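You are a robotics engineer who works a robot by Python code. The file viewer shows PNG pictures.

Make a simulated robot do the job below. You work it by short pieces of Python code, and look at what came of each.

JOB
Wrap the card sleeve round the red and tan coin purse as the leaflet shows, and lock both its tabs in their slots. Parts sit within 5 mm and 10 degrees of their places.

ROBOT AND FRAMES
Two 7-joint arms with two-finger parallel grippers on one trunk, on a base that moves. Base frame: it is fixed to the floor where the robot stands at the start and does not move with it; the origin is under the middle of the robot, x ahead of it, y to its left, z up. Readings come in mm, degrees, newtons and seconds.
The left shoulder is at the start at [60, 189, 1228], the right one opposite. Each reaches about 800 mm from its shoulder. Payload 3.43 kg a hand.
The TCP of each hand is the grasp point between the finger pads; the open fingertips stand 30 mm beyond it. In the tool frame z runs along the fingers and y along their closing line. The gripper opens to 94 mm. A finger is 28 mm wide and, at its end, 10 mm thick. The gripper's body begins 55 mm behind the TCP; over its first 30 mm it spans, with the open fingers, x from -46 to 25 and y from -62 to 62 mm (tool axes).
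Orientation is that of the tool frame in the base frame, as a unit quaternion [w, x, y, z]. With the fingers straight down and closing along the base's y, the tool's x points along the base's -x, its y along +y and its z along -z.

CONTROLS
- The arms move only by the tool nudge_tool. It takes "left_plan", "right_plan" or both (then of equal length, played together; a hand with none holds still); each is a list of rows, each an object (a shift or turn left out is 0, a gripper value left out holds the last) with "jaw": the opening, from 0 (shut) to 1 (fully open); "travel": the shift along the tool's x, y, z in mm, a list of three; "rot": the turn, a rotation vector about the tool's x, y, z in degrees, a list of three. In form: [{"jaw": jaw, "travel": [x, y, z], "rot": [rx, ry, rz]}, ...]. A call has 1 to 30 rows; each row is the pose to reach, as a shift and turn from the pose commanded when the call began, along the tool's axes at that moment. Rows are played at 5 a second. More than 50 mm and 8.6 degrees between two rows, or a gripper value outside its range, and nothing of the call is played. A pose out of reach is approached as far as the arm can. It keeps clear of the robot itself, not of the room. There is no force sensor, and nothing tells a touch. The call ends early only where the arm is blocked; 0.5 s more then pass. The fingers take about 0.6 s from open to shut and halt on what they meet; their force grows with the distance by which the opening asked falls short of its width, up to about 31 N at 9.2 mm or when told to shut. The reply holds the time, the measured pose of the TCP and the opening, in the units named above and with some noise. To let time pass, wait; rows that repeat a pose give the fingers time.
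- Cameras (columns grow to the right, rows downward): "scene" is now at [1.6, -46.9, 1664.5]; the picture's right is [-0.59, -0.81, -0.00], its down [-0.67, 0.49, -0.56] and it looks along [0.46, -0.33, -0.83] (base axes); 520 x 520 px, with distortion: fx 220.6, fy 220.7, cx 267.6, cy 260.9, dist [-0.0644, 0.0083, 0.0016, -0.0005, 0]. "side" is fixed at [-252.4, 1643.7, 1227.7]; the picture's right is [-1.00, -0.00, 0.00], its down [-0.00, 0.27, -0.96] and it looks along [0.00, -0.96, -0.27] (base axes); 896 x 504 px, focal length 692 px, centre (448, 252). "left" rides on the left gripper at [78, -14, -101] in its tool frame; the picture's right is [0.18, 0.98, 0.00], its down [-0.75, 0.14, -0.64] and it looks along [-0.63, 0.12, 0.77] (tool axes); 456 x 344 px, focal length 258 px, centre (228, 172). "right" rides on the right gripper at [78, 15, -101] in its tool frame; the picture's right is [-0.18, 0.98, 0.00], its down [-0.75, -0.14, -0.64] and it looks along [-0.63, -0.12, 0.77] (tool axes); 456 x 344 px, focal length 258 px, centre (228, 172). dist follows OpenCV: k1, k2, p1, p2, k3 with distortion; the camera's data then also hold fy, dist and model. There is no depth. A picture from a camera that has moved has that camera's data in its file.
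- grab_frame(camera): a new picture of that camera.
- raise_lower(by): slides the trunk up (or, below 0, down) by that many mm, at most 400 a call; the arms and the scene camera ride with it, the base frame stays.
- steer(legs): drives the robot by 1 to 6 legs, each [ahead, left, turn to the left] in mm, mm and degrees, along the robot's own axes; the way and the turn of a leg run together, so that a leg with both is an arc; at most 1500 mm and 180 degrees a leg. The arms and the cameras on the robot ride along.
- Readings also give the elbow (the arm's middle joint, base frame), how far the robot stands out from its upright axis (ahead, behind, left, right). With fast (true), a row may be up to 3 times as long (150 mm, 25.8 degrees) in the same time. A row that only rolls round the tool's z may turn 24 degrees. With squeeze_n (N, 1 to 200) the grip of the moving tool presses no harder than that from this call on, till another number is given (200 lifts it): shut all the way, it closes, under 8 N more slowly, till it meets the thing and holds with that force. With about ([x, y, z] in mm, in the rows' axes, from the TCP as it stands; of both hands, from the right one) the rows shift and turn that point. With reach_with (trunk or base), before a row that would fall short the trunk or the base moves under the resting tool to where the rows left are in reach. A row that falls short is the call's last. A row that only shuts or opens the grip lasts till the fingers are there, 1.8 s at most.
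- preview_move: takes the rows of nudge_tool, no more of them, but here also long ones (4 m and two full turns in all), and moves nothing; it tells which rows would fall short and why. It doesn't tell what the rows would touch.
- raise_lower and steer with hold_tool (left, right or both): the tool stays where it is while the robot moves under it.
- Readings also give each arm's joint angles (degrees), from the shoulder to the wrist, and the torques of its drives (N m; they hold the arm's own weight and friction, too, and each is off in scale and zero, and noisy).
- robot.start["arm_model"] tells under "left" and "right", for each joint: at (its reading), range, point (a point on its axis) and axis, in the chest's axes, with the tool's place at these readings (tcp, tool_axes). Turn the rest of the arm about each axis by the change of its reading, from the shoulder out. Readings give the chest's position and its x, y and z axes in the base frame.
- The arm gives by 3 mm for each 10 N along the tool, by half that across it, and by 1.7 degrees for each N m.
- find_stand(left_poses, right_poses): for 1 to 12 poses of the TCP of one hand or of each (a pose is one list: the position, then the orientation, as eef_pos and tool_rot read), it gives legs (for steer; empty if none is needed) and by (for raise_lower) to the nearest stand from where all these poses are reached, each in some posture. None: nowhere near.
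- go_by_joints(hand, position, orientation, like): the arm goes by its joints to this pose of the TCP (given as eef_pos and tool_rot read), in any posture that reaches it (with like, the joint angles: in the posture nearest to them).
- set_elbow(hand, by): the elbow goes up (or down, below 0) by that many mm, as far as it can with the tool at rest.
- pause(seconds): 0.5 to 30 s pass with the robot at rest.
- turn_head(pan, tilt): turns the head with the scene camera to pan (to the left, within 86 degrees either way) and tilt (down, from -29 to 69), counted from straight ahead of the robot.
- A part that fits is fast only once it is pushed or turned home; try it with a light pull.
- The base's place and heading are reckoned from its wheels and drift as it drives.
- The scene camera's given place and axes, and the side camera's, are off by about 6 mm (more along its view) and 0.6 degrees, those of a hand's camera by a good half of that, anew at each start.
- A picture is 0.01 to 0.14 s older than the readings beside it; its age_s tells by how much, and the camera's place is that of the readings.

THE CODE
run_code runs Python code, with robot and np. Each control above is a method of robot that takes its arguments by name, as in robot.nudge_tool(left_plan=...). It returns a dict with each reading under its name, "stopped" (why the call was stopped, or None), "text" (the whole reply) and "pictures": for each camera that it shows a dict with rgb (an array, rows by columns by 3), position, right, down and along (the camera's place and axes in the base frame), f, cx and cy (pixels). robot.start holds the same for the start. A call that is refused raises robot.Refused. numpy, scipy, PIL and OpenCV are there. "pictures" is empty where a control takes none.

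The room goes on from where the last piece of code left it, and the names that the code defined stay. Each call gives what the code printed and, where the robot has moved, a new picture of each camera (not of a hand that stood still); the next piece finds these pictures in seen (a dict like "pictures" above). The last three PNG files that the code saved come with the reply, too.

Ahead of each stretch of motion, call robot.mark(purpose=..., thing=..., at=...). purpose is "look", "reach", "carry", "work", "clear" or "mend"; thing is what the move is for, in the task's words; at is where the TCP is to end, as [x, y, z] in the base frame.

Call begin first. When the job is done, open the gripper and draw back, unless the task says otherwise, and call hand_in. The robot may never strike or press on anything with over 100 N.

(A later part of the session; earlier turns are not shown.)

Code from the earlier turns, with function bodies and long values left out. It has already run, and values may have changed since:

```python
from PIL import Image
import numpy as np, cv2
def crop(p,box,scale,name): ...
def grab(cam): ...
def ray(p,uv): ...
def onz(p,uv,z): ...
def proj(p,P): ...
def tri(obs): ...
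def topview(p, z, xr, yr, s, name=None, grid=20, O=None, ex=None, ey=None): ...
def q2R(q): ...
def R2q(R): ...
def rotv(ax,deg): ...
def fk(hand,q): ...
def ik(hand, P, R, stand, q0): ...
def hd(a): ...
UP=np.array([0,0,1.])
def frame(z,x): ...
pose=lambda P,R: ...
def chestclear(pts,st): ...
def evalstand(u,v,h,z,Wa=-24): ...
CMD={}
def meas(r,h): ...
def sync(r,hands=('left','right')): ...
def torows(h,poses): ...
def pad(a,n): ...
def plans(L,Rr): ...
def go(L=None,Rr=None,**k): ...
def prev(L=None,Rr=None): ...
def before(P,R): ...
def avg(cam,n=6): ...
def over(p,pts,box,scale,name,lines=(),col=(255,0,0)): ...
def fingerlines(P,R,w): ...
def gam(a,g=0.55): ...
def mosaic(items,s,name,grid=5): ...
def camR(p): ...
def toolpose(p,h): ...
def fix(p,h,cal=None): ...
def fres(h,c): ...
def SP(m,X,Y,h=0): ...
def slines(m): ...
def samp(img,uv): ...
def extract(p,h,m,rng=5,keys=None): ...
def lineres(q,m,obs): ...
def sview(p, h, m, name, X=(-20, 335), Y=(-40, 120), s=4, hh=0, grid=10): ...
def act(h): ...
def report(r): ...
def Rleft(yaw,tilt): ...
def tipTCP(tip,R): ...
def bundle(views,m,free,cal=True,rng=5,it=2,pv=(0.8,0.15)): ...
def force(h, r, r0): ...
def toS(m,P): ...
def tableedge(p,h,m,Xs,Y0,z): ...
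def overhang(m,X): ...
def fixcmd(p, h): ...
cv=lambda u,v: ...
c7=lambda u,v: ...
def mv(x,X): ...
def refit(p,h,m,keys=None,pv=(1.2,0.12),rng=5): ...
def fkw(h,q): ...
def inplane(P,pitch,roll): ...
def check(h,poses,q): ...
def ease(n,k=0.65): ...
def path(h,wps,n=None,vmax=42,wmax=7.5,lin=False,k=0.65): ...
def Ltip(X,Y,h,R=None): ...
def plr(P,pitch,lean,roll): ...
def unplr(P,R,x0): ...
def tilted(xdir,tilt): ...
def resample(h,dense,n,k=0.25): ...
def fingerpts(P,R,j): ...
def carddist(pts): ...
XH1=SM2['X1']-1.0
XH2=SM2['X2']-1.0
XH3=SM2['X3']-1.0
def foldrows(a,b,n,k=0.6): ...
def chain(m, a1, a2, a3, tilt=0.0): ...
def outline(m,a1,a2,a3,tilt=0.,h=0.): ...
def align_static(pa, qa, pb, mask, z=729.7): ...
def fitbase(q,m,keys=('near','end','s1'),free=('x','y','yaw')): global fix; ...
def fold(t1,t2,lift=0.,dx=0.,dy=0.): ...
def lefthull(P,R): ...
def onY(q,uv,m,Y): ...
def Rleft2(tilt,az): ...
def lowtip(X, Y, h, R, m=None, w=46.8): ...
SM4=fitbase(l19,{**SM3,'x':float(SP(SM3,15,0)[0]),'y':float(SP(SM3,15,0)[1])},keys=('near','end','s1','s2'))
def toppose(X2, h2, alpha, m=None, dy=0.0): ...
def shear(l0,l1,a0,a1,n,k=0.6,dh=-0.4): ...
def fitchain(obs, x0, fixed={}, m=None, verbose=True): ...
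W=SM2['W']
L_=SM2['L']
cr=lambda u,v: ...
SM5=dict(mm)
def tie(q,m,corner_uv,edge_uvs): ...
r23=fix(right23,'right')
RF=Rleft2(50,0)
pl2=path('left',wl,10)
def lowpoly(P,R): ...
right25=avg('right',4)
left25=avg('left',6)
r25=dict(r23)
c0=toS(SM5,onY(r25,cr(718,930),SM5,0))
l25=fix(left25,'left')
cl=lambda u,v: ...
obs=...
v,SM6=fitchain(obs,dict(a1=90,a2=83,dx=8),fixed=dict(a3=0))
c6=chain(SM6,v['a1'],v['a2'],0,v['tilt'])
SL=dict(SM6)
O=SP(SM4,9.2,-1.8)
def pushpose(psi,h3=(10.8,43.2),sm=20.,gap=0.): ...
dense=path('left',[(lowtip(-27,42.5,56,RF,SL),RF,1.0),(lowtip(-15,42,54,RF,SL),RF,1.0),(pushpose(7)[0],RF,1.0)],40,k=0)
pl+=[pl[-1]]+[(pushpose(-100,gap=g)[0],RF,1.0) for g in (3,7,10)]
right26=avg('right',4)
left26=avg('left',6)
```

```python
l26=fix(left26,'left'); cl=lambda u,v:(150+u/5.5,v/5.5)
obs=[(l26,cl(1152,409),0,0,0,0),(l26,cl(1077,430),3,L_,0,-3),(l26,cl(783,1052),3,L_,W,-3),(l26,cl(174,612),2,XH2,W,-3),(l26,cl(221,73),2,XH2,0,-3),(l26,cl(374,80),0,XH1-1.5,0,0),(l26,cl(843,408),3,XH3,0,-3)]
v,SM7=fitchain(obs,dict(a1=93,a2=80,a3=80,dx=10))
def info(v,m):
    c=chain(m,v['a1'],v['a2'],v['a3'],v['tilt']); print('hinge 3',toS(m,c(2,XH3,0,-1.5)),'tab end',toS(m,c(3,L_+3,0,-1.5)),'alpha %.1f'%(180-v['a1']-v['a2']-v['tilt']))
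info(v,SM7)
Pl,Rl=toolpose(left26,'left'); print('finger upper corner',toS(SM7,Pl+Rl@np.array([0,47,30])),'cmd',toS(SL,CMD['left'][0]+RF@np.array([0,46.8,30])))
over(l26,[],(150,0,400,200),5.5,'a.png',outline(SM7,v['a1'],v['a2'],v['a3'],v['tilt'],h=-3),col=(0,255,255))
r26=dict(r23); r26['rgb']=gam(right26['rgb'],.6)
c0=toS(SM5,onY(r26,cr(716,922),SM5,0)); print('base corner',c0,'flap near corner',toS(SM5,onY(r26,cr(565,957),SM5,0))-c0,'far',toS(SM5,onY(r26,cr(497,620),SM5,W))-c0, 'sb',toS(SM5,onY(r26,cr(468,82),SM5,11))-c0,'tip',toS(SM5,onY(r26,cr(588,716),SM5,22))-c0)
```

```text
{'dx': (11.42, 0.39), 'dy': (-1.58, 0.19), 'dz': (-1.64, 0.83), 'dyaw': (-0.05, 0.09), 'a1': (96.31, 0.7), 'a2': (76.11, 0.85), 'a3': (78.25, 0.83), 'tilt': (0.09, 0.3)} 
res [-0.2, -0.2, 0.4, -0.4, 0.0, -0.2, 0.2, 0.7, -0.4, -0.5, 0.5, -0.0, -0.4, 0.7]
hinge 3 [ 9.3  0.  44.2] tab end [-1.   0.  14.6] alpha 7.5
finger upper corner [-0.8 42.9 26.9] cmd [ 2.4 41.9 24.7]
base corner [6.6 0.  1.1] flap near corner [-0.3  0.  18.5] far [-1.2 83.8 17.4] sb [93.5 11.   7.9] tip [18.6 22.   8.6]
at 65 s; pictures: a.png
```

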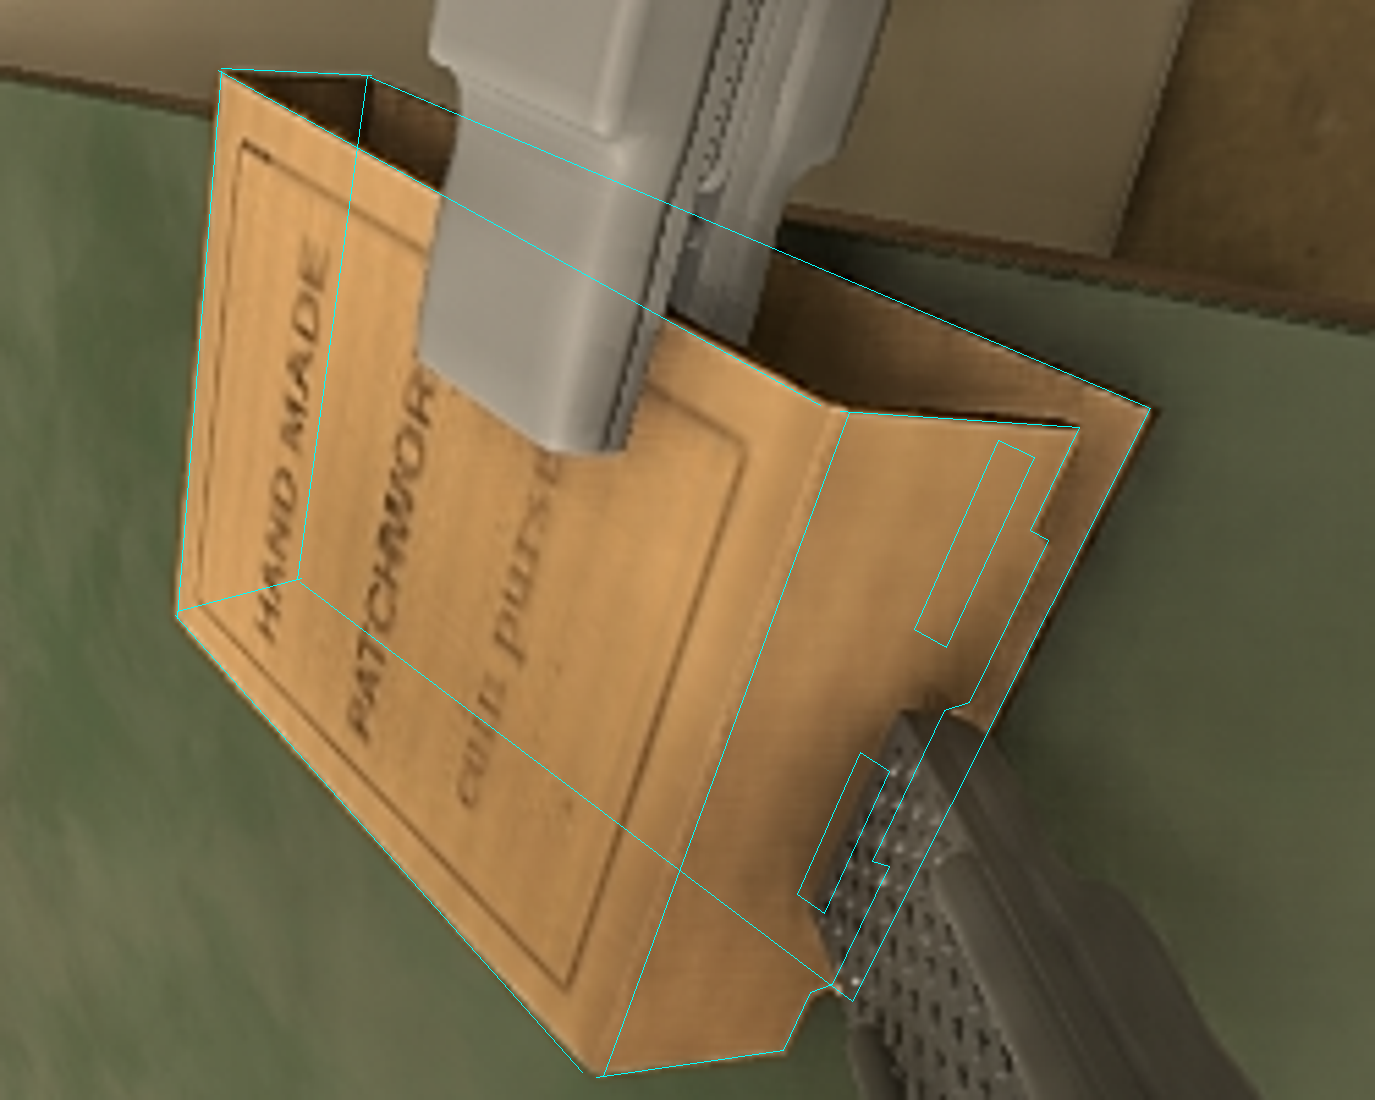

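```python
pl=avg('left',6); pr=avg('right',6); ps=avg('scene',4)
Image.fromarray(pl['rgb']).resize((1368,1032),Image.BICUBIC).save('l.png')
Image.fromarray(pr['rgb']).resize((1368,1032),Image.BICUBIC).save('r.png')
Image.fromarray(ps['rgb']).resize((1040,1040),Image.BICUBIC).save('s.png')
```

```text
at 65 s; pictures: l.png, r.png, s.png
```

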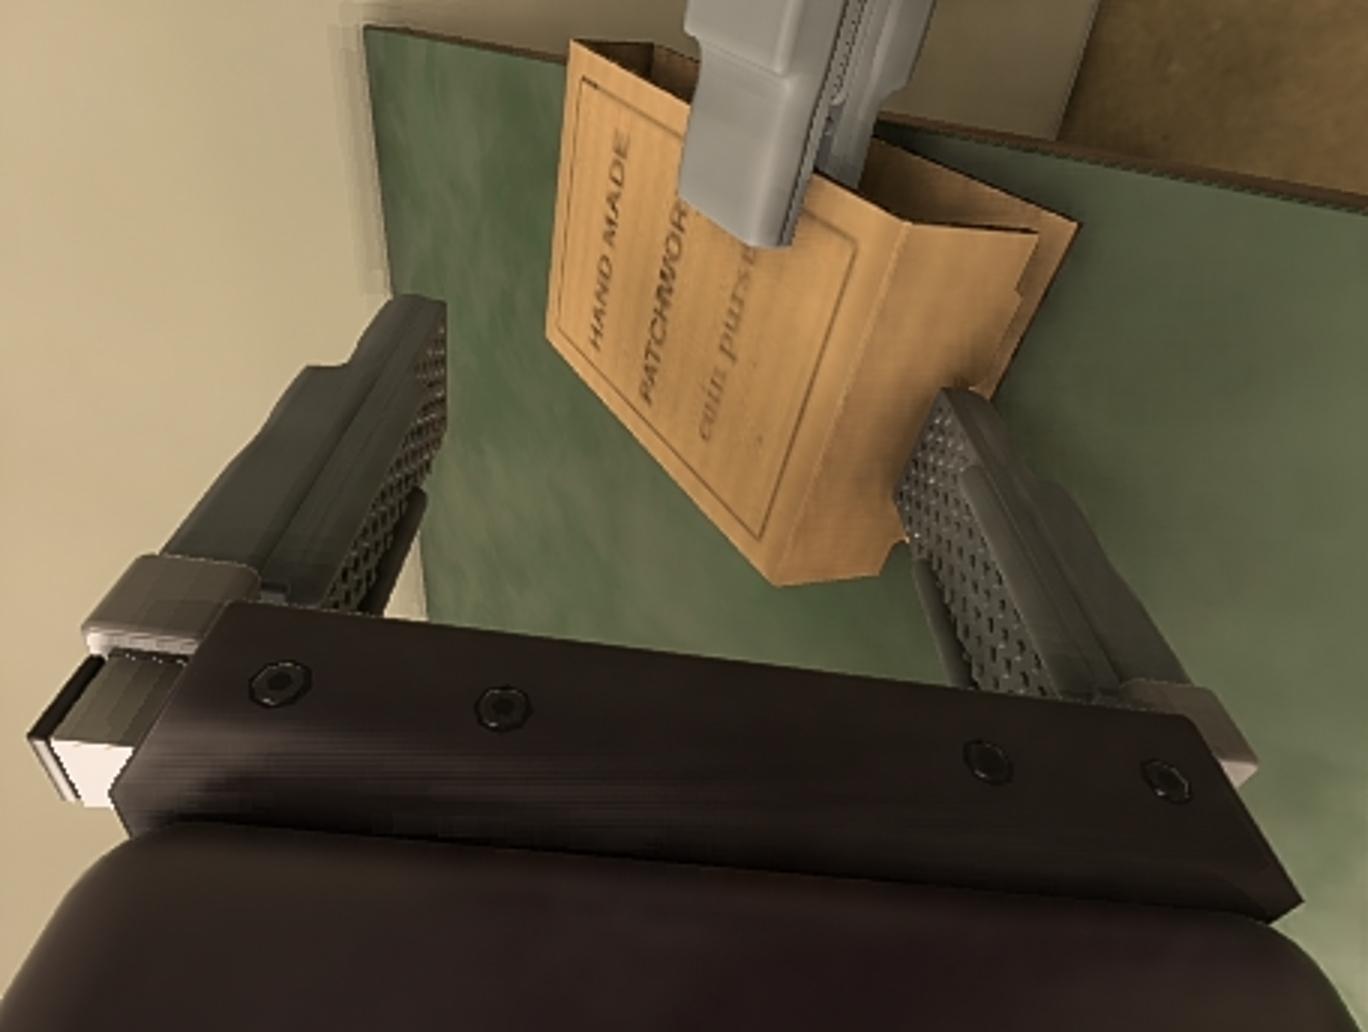

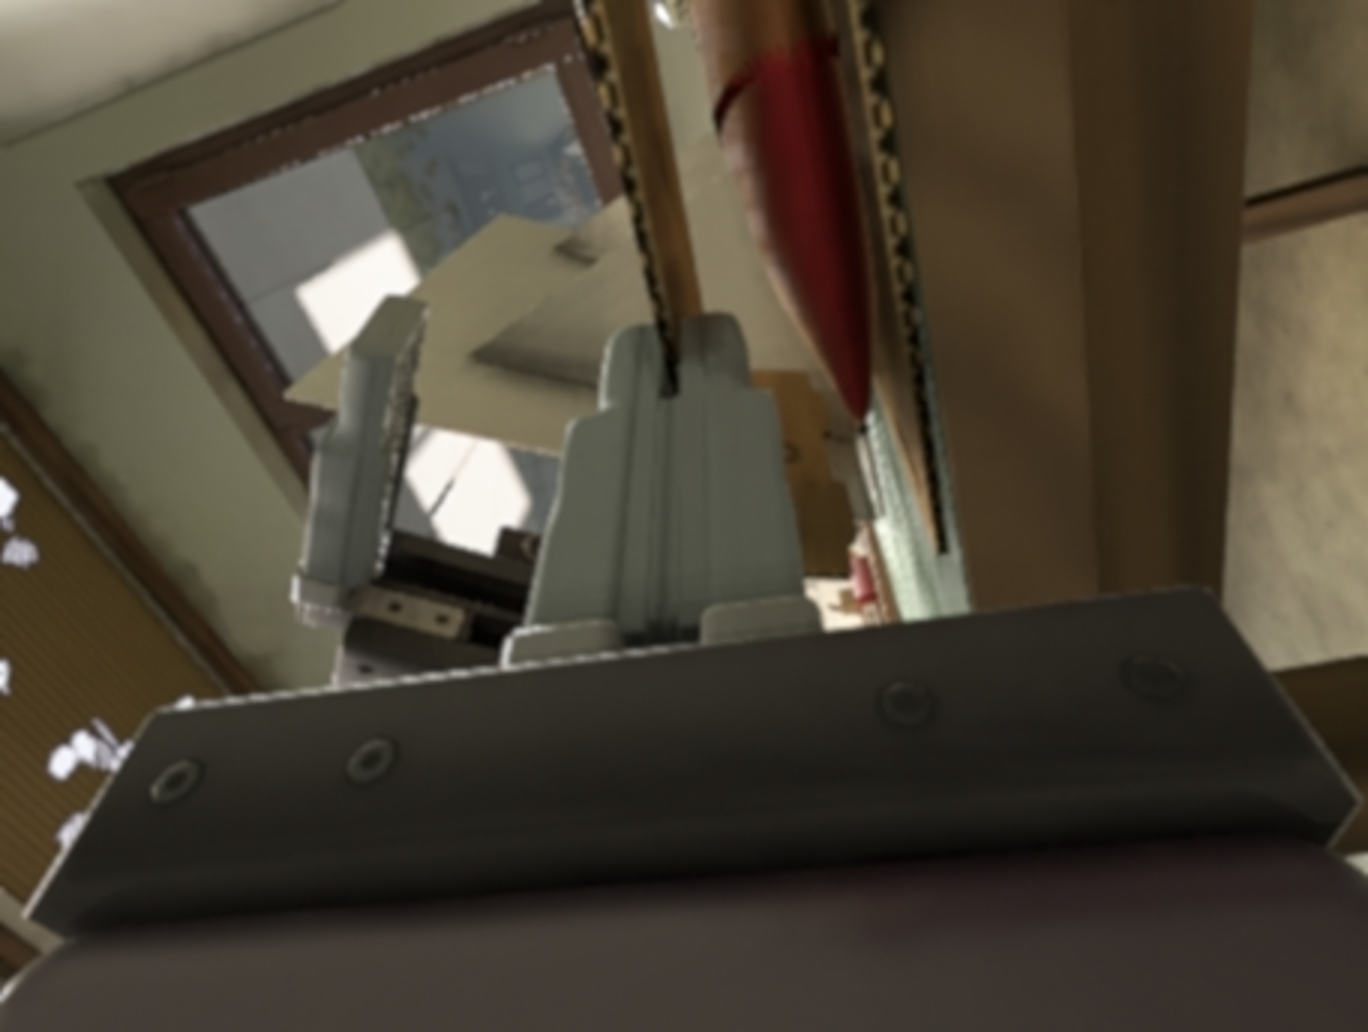

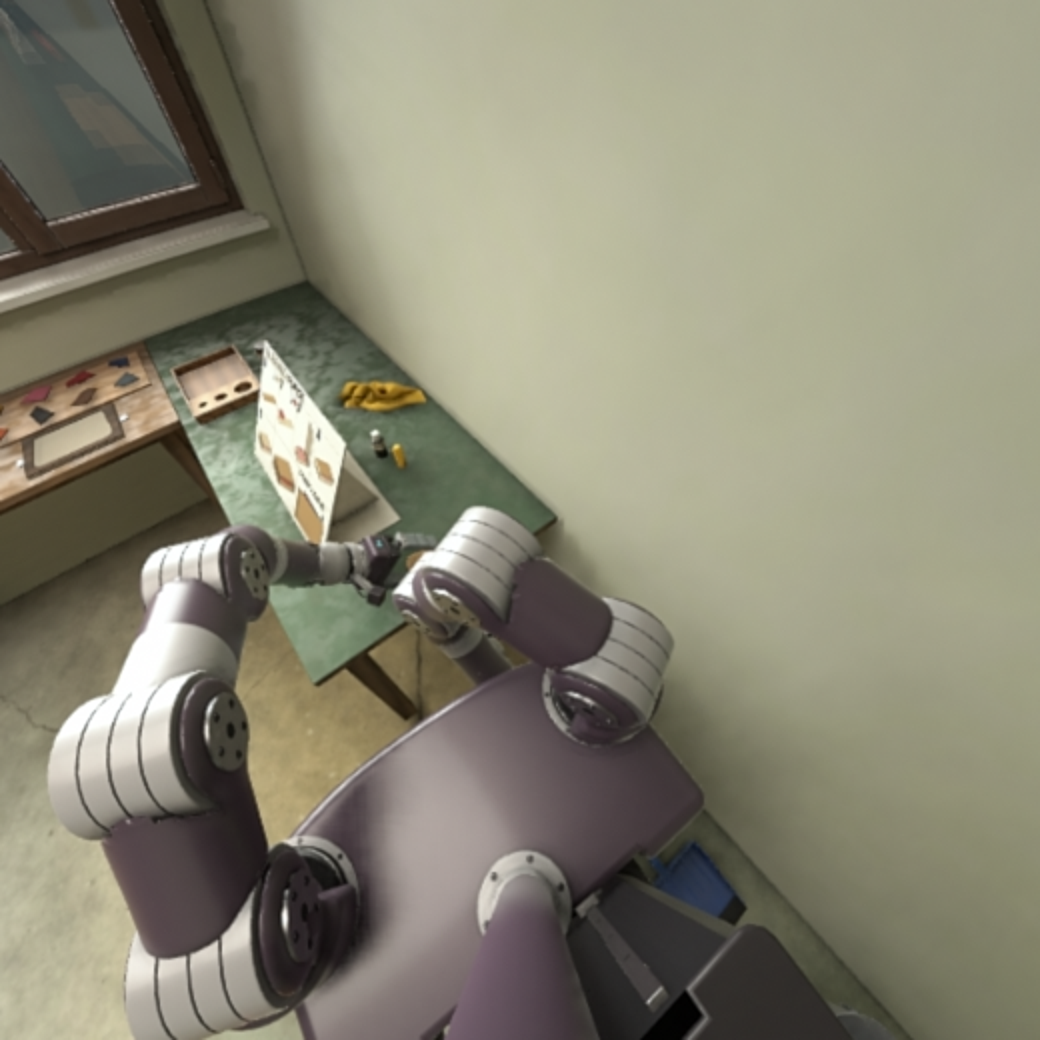

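```python
ims=[globals()[k]['rgb'] for k in ['right1','left1','right2','left2','right3','left3','right4','left4','right5']]
W_=456;H_=344
o=Image.new('RGB',(W_*3,H_*3))
for i,a in enumerate(ims): o.paste(Image.fromarray(a),((i%3)*W_,(i//3)*H_))
o.save('a.png')
ims=[globals()[k]['rgb'] for k in ['left18','left19','left20','left21','left22','left23','left25','left26','right26']]
o=Image.new('RGB',(W_*3,H_*3))
for i,a in enumerate(ims): o.paste(Image.fromarray(a),((i%3)*W_,(i//3)*H_))
o.save('b.png')
```

```text
at 65 s; pictures: a.png, b.png
```

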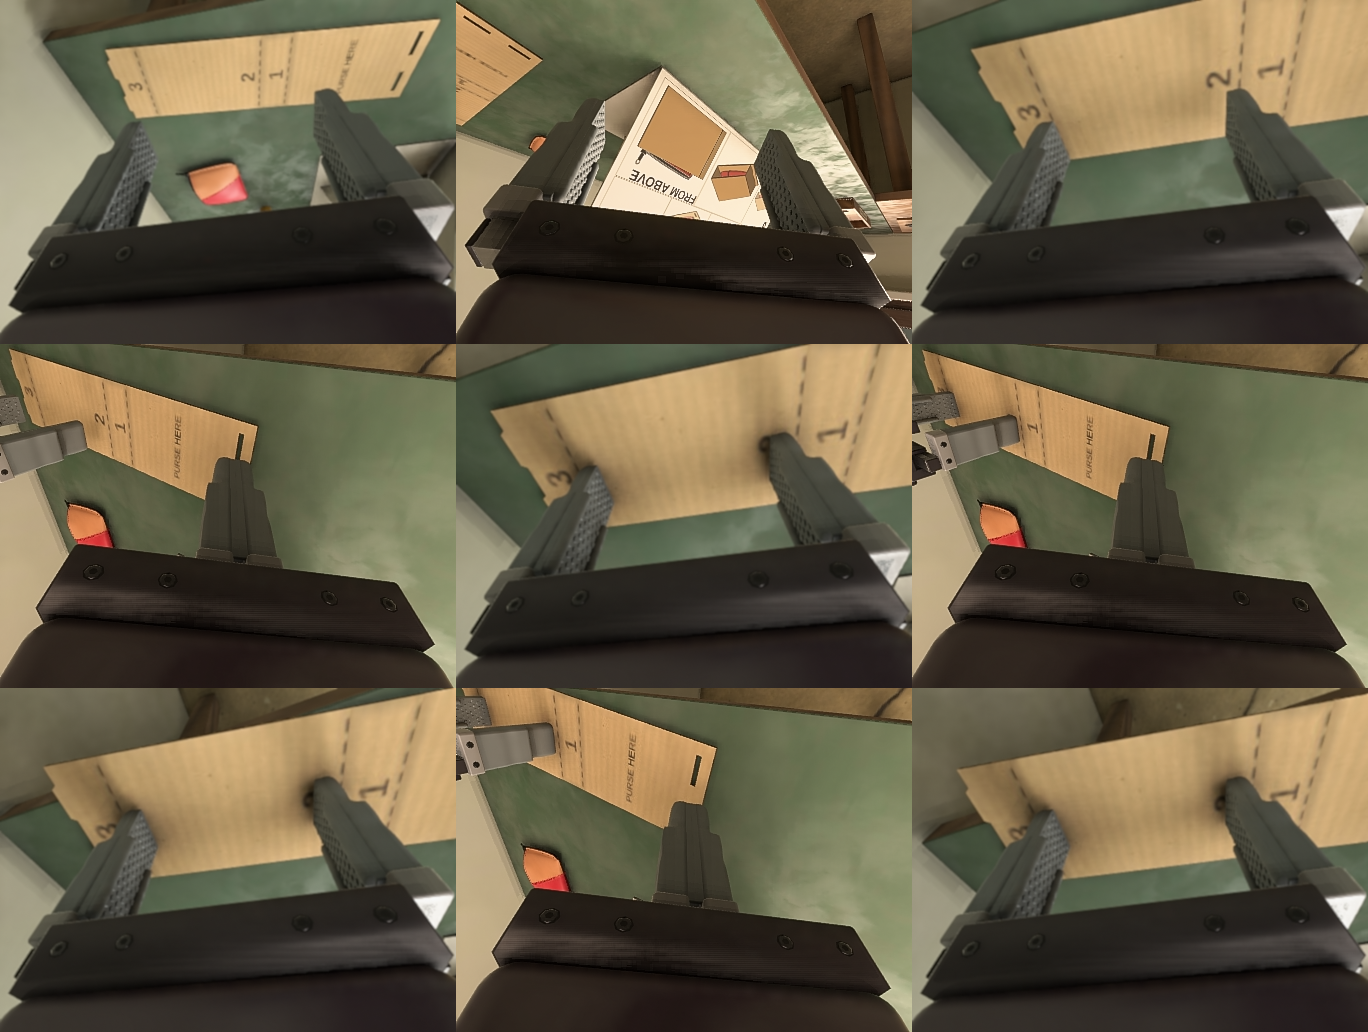

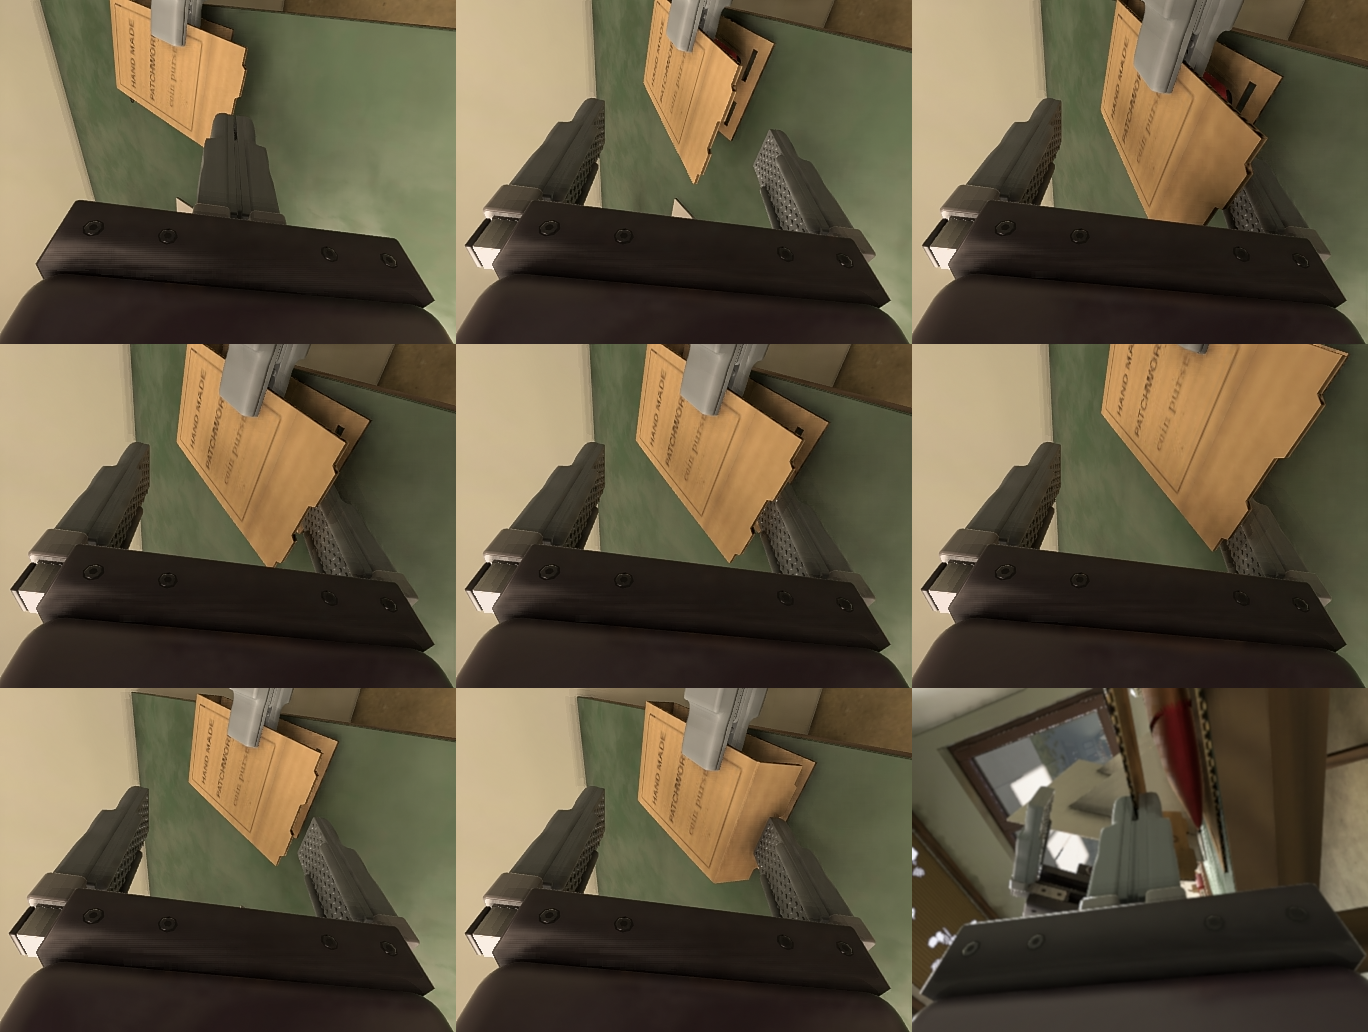

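```python
np.set_printoptions(precision=2,suppress=True)
for n in ['SM2','SM3','SM4','SM5','SM6','SM7','SL']:
    if n in globals(): m=globals()[n]; print(n,{k:round(float(m[k]),2) for k in ('x','y','z','yaw')})
for n in ['left20','left21','left22','left23','left25','left26','pl']:
    p_=globals()[n]; P,R=toolpose(p_,'left')
    print(n,'tilt %.1f'%np.degrees(np.arccos(-R[2,2])),'low',[toS(SM7,P+R@np.array([x,56.8,30])) for x in (-14,14)],'up',toS(SM7,P+R@np.array([0,46.8,30])))
P,R=CMD['left']; print('cmd',[toS(SM7,P+R@np.array([x,56.8,30])) for x in (-14,14)],toS(SM7,P+R@np.array([0,46.8,30])))
print(pl['rs'][-1]['text'][:1500])
q=fix(pl,'left'); print('cam',toS(SM7,q['position']))
P,R=toolpose(pl,'left')
fl=[(P+R@np.array([a,b,30]),P+R@np.array([c,d,30])) for a,b,c,d in ((-14,46.8,14,46.8),(14,46.8,14,56.8),(14,56.8,-14,56.8))]
over(q,[],(240,20,380,200),7,'a.png',outline(SM7,96.3,76.1,78.3,0,-3)+fl)
crop(pl,(240,20,380,200),7,'b.png')
```

```text
SM2 {'x': 395.54, 'y': -342.05, 'z': 732.7, 'yaw': -25.26}
SM3 {'x': 397.01, 'y': -341.27, 'z': 732.7, 'yaw': -25.15}
SM4 {'x': 390.53, 'y': -356.09, 'z': 732.7, 'yaw': -24.83}
SM5 {'x': 387.55, 'y': -358.8, 'z': 732.4, 'yaw': -24.96}
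SM6 {'x': 383.49, 'y': -365.36, 'z': 730.17, 'yaw': -24.61}
SM7 {'x': 384.3, 'y': -365.79, 'z': 731.06, 'yaw': -24.88}
SL {'x': 385.03, 'y': -363.68, 'z': 731.7, 'yaw': -24.61}
left20 tilt 54.8 low [array([-9.78, 62.04,  1.32]), array([-7.7 , 34.12,  1.39])] up [-2.99 48.53  9.52]
left21 tilt 55.1 low [array([-7.88, 62.45,  1.5 ]), array([-5.82, 34.53,  1.62])] up [-1.15 48.95  9.76]
left22 tilt 55.0 low [array([-7.55, 60.67,  6.33]), array([-5.42, 32.75,  6.42])] up [-0.77 47.18 14.57]
left23 tilt 55.0 low [array([ 5.17, 93.14,  4.09]), array([ 7.25, 65.22,  4.21])] up [11.93 79.64 12.34]
left25 tilt 50.2 low [array([-39.56,  56.2 ,  48.78]), array([-39.64,  28.2 ,  48.85])] up [-33.2   42.19  56.5 ]
left26 tilt 50.2 low [array([-7.03, 56.94, 19.37]), array([-7.08, 28.94, 19.44])] up [-0.65 42.95 27.09]
pl tilt 50.2 low [array([-7.03, 56.94, 19.37]), array([-7.08, 28.94, 19.44])] up [-0.65 42.95 27.09]
cmd [array([-6.37, 55.76, 17.66]), array([-6.55, 27.76, 17.66])] [-0.03 41.72 25.32]
taken
cam [-61.3  -35.39 159.74]
at 65 s; pictures: a.png, b.png
```

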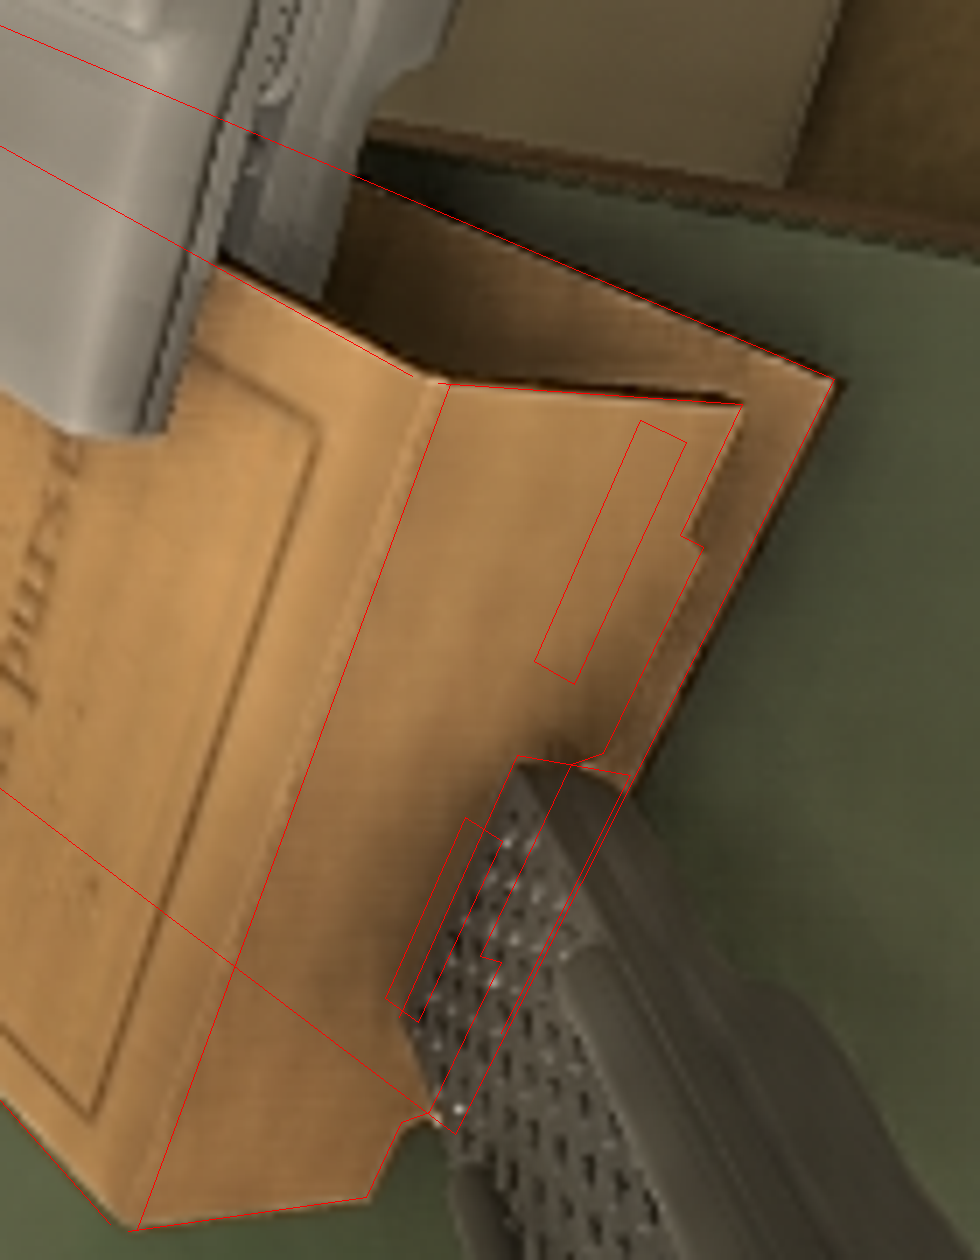

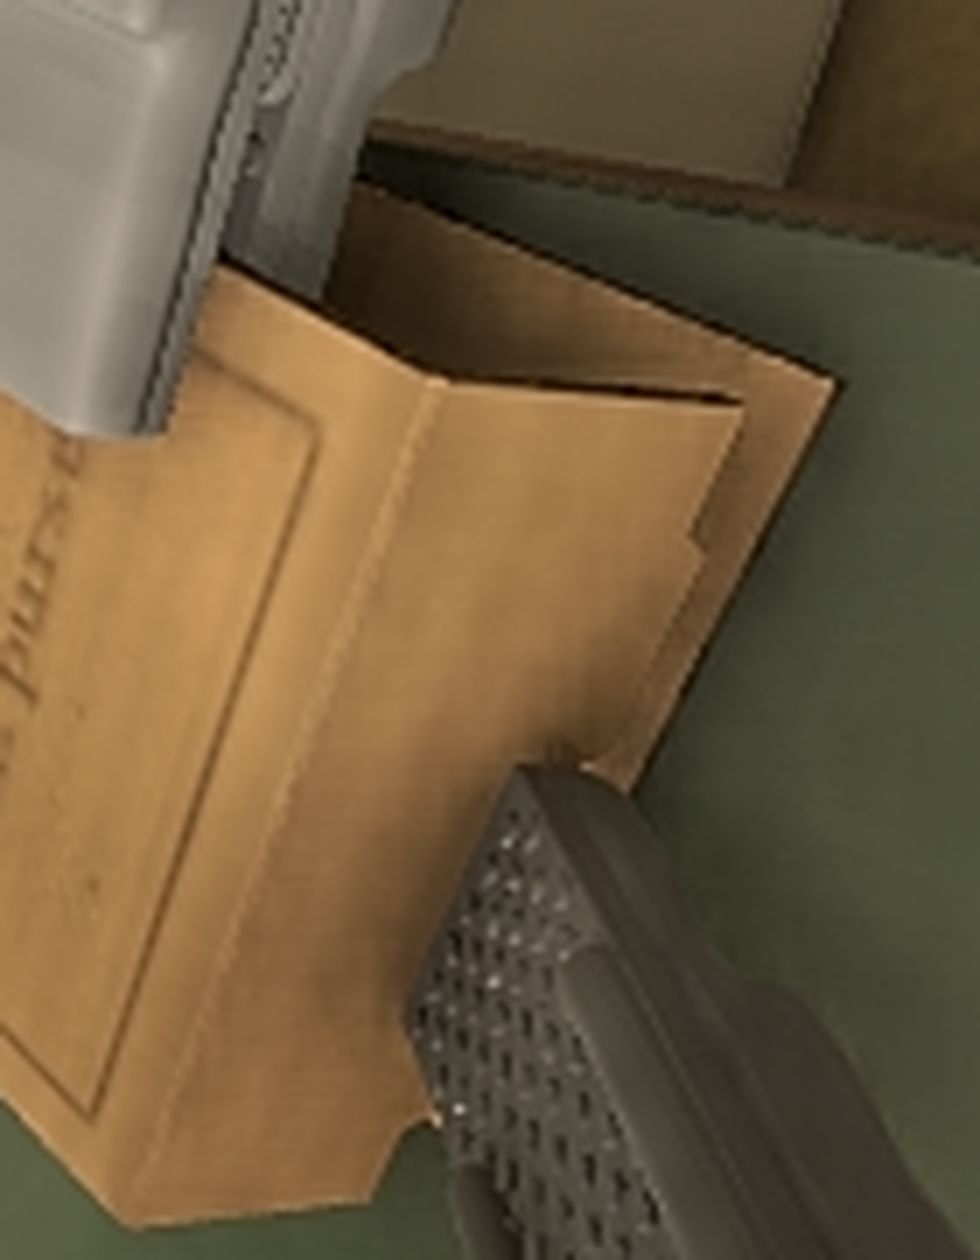

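```python
r0=pl['rs'][-1]
XD=-hd(SM7['yaw']+90)
P0,R0=CMD['left']; P1=P0+XD*10.6-UP*15.5
n=8; L=[]; Rr=[]
for s in ease(n,0.7):
    L.append((P0+(P1-P0)*s,R0,1.0))
    P,R=toppose(143.0,27.6-0.5*s,7.5+(2.7-7.5)*s); Rr.append((P,R,0.0))
robot.mark(purpose='work',thing='card sleeve: fold 3, tabs over their slots',at=[float(x) for x in P1])
r=go(L,Rr)
left27=avg('left',6); right27=avg('right',6)
print('F left',force('left',left27['rs'][-1],r0),'F right',force('right',left27['rs'][-1],r0))
crop(left27,(220,40,360,220),7,'b.png')
crop(right27,(170,0,400,210),5,'a.png')
```

```text
t 67.3 stopped None chest [21.6, -129.6, 1107.9]
  left [ 414.75 -400.31  797.28] err [ 0.08 -0.96  1.27] rot err [-0.03, 0.05, 0.21] w 94.0 
     q [-19.1, 54.2, 40.5, 57.9, 80.9, 48.6, -53.7] tau [-0.05, -14.79, -8.42, -3.49, 1.05, 1.19, 0.07]
  right [ 350.53 -398.44  764.71] err [-0.24  1.69  0.84] rot err [-0.15, -0.24, -0.05] w 1.7 
     q [-26.4, 67.2, 71.0, 63.9, 32.7, -109.1, -75.6] tau [-1.21, -9.46, -1.71, 0.72, -0.33, -0.65, 0.15]
Traceback (most recent call last):
  File "code76", line 11, in <module>
    print('F left',force('left',left27['rs'][-1],r0),'F right',force('right',left27['rs'][-1],r0))
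                   ~~~~~^^^^^^^^^^^^^^^^^^^^^^^^^^^^
  File "code19", line 32, in force
    q=np.array(r[h+'_joint angles']); J=np.zeros((6,7)); p0,R0,_=fk(h,q)
               ~^^^^^^^^^^^^^^^^^^^
KeyError: 'left_joint angles'
at 67 s; pictures: scene, right, left, side
```

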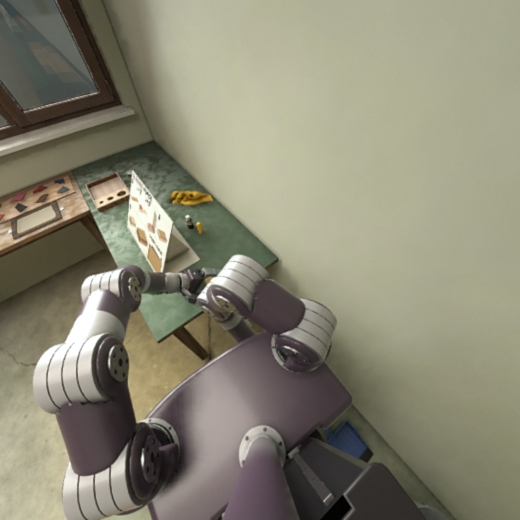

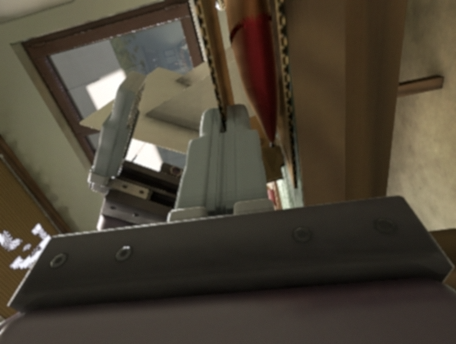

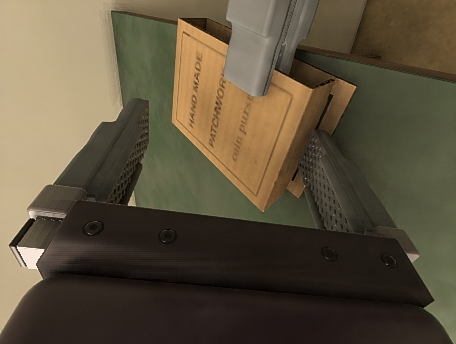

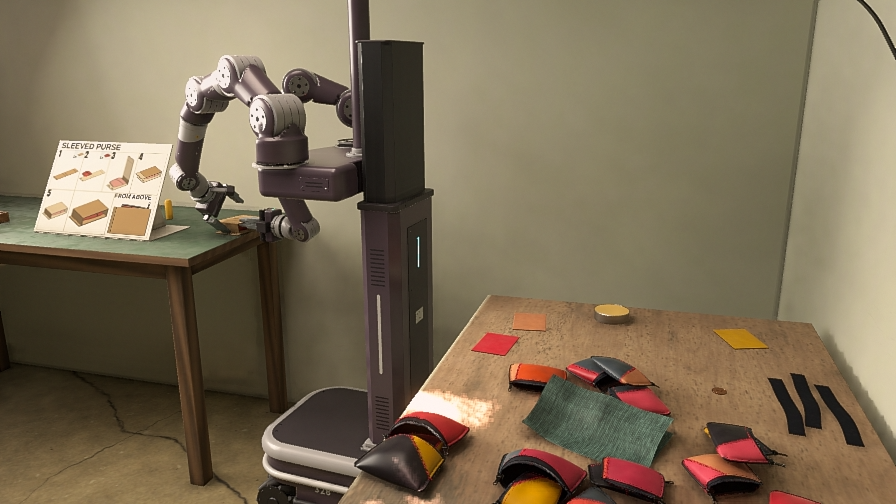

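```python
r27=r
crop(gam(left27['rgb'],0.7),(250,45,370,225),7,'b.png')
crop(right27,(170,0,400,210),5,'a.png')
mosaic([(gam(left27['rgb'],0.7),(300,65,365,135))],14,'c.png')
```

```text
at 67 s; pictures: b.png, a.png, c.png
```

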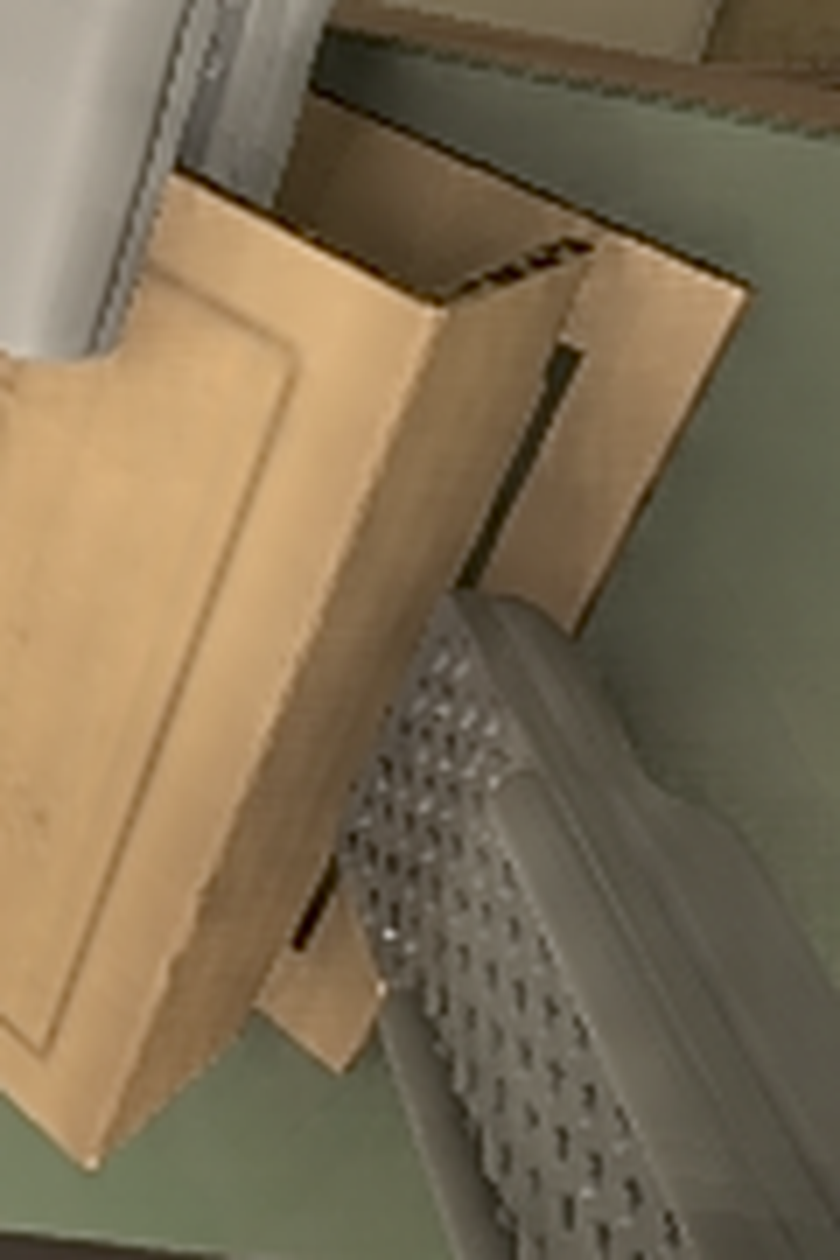

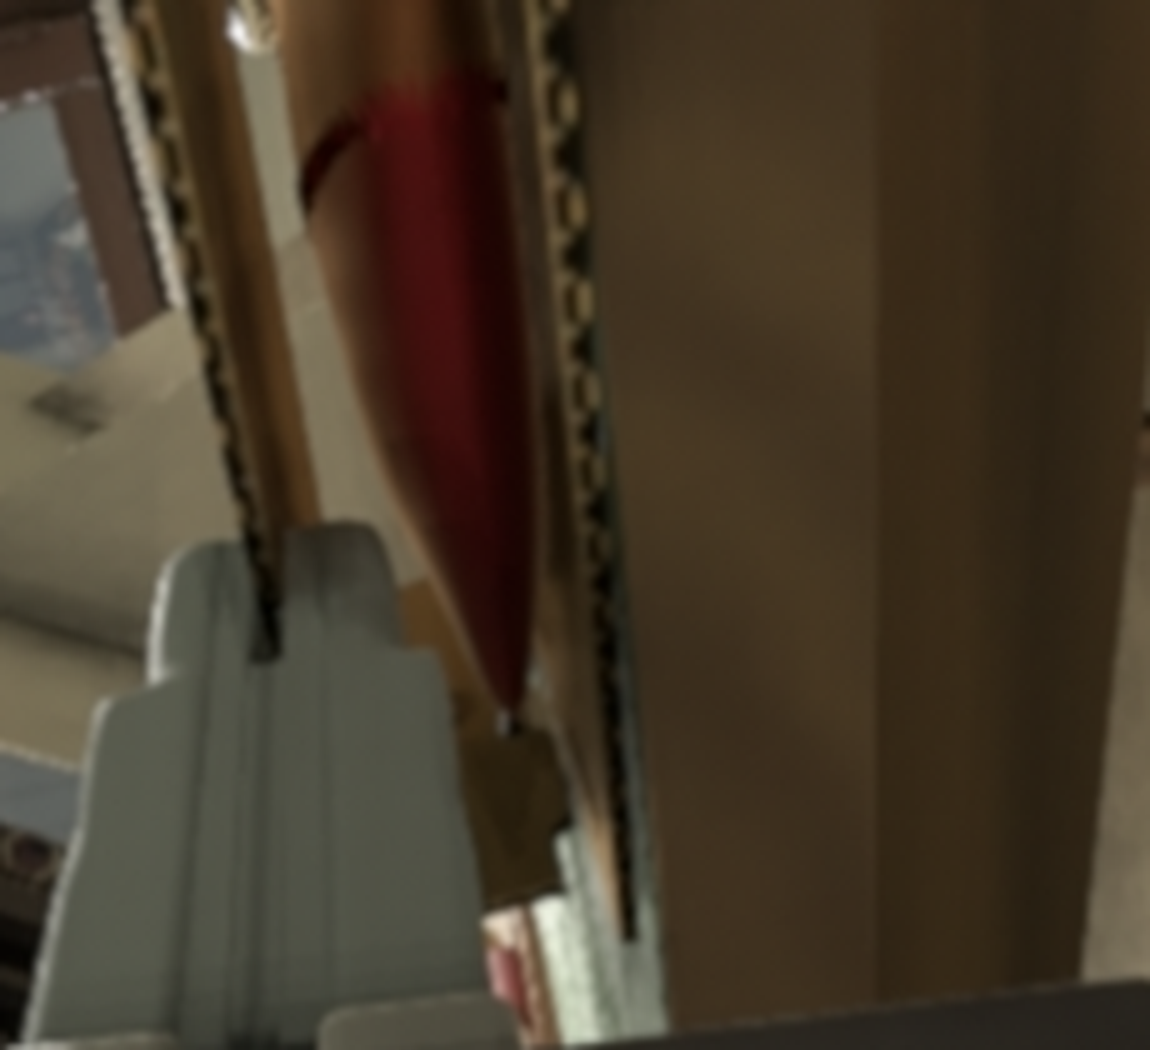

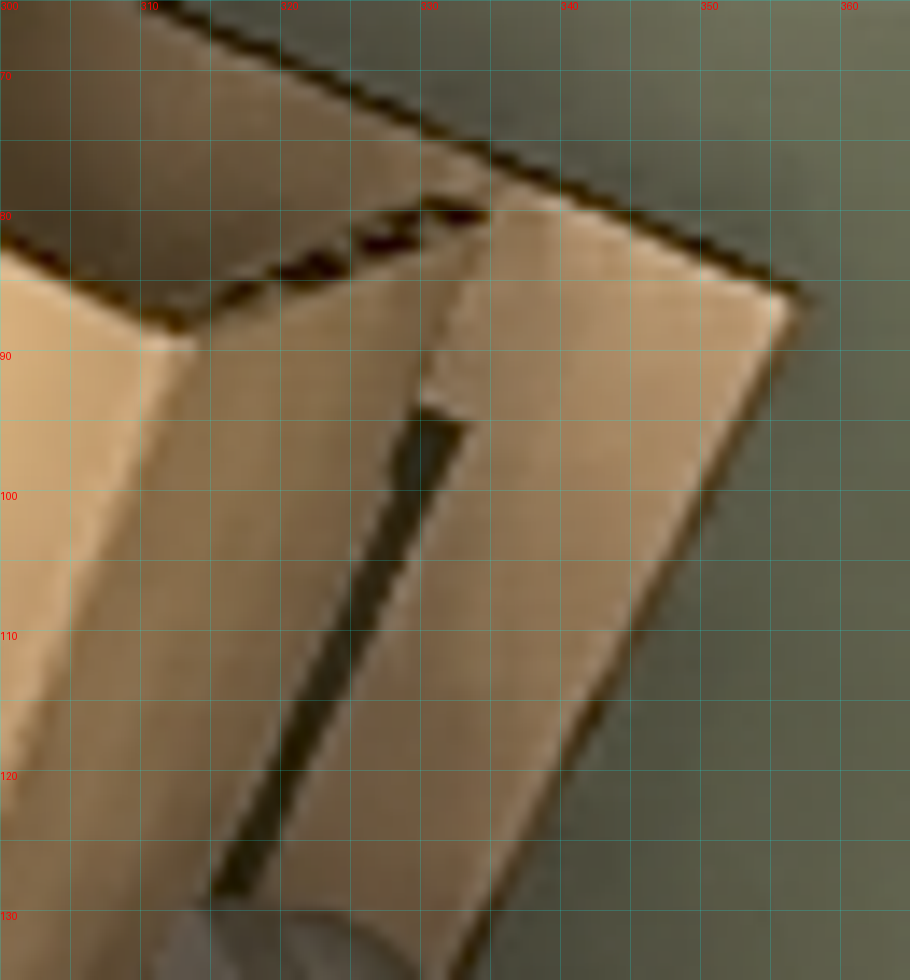

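```python
mosaic([(gam(left27['rgb'],0.7),(165,8,235,48)),(gam(left27['rgb'],0.7),(165,105,195,140))],10,'a.png')
mosaic([(gam(left27['rgb'],0.7),(250,160,315,220))],14,'b.png')
```

```text
at 67 s; pictures: a.png, b.png
```

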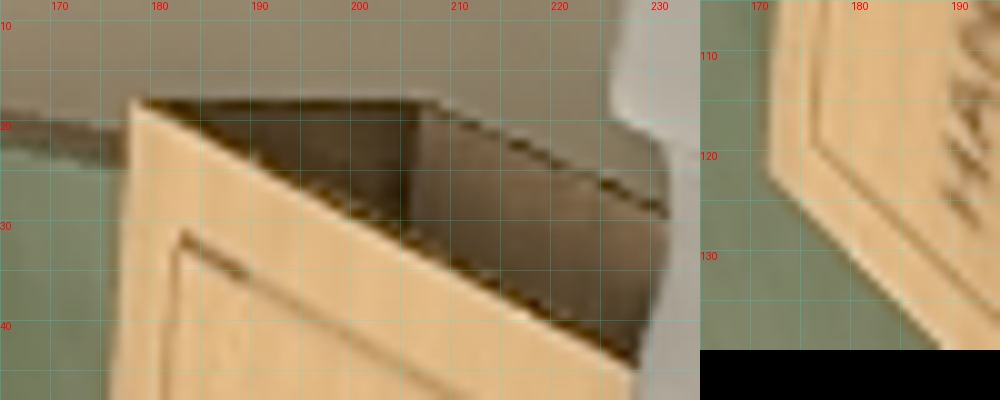

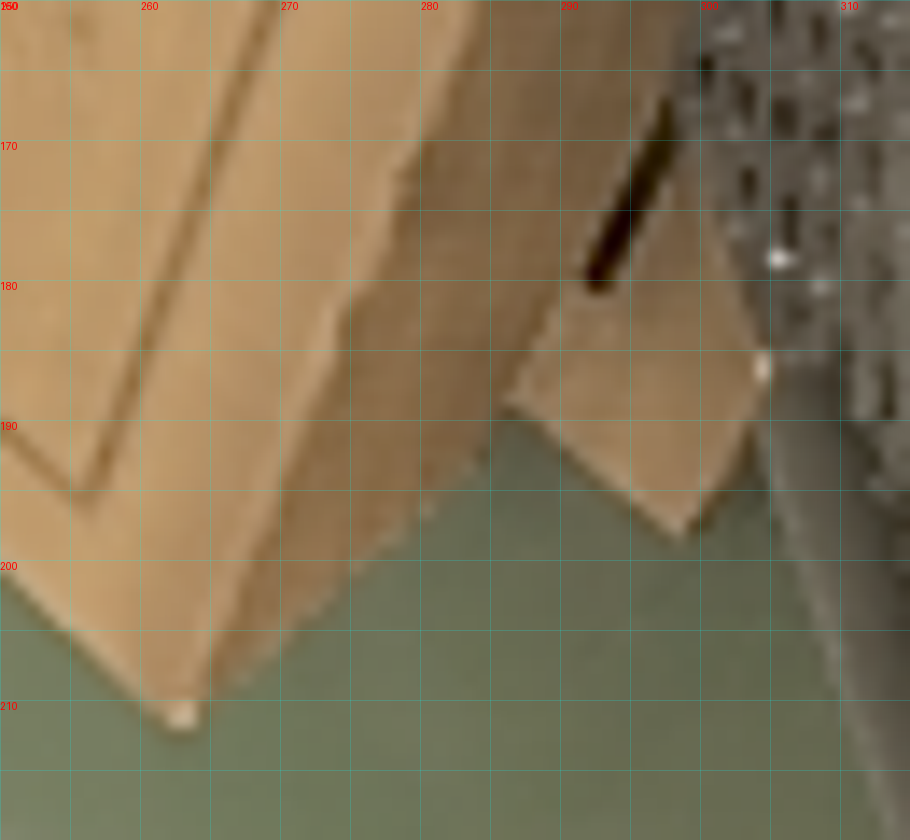

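```python
l27=fix(left27,'left'); W=SM4['W']
obs=[(l27,(356.5,86.3),0,0,0,0),(l27,(298.8,198.7),0,0,W,0),(l27,(333.5,95.3),0,9.4,9.1,0),(l27,(293.2,181.3),0,9.4,W-9.1,0),
(l27,(335.0,80.8),3,L_,0,-3),(l27,(330.3,78.8),3,L_,0,0),(l27,(178.2,17.8),2,XH2,0,-3),(l27,(171.7,122.5),2,XH2,W,-3),
(l27,(207,18.2),0,XH1-1.5,0,0),(l27,(314,89.7),3,XH3,0,-3),(l27,(264.3,211.3),3,XH3,W,-3)]
v8,SM8=fitchain(obs,dict(dx=11.4,dz=-1.5,a1=97,a2=80,a3=95,tilt=0)); info(v8,SM8)
P,R=toolpose(left27,'left')
print('low',toS(SM8,P+R@np.array([0,56.8,30])),'up',toS(SM8,P+R@np.array([0,46.8,30])))
fl=[(P+R@np.array([a,b,30]),P+R@np.array([c,d,30])) for a,b,c,d in ((-14,46.8,14,46.8),(14,46.8,14,56.8),(14,56.8,-14,56.8))]
q=dict(l27); q['rgb']=gam(l27['rgb'],0.7)
over(q,[],(250,45,370,225),7,'a.png',outline(SM8,v8['a1'],v8['a2'],v8['a3'],v8['tilt'],-3)+fl)
```

```text
{'dx': (15.32, 0.18), 'dy': (-0.2, 0.14), 'dz': (-0.58, 0.36), 'dyaw': (-0.28, 0.08), 'a1': (100.85, 0.42), 'a2': (76.62, 0.52), 'a3': (102.87, 0.44), 'tilt': (0.05, 0.16)} 
res [-0.3, 0.4, 0.2, -0.5, -0.2, 0.2, 0.2, -0.1, 0.5, -0.6, -0.0, -0.7, -0.5, 0.2, 0.2, -0.5, 0.3, 0.3, -0.0, 0.6, -0.2, 0.5]
hinge 3 [ 6.1  -0.   33.23] tab end [11.75  0.    2.37] alpha 2.5
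low [ 0.97 40.78  2.35] up [ 7.39 40.79 10.01]
at 67 s; pictures: a.png
```

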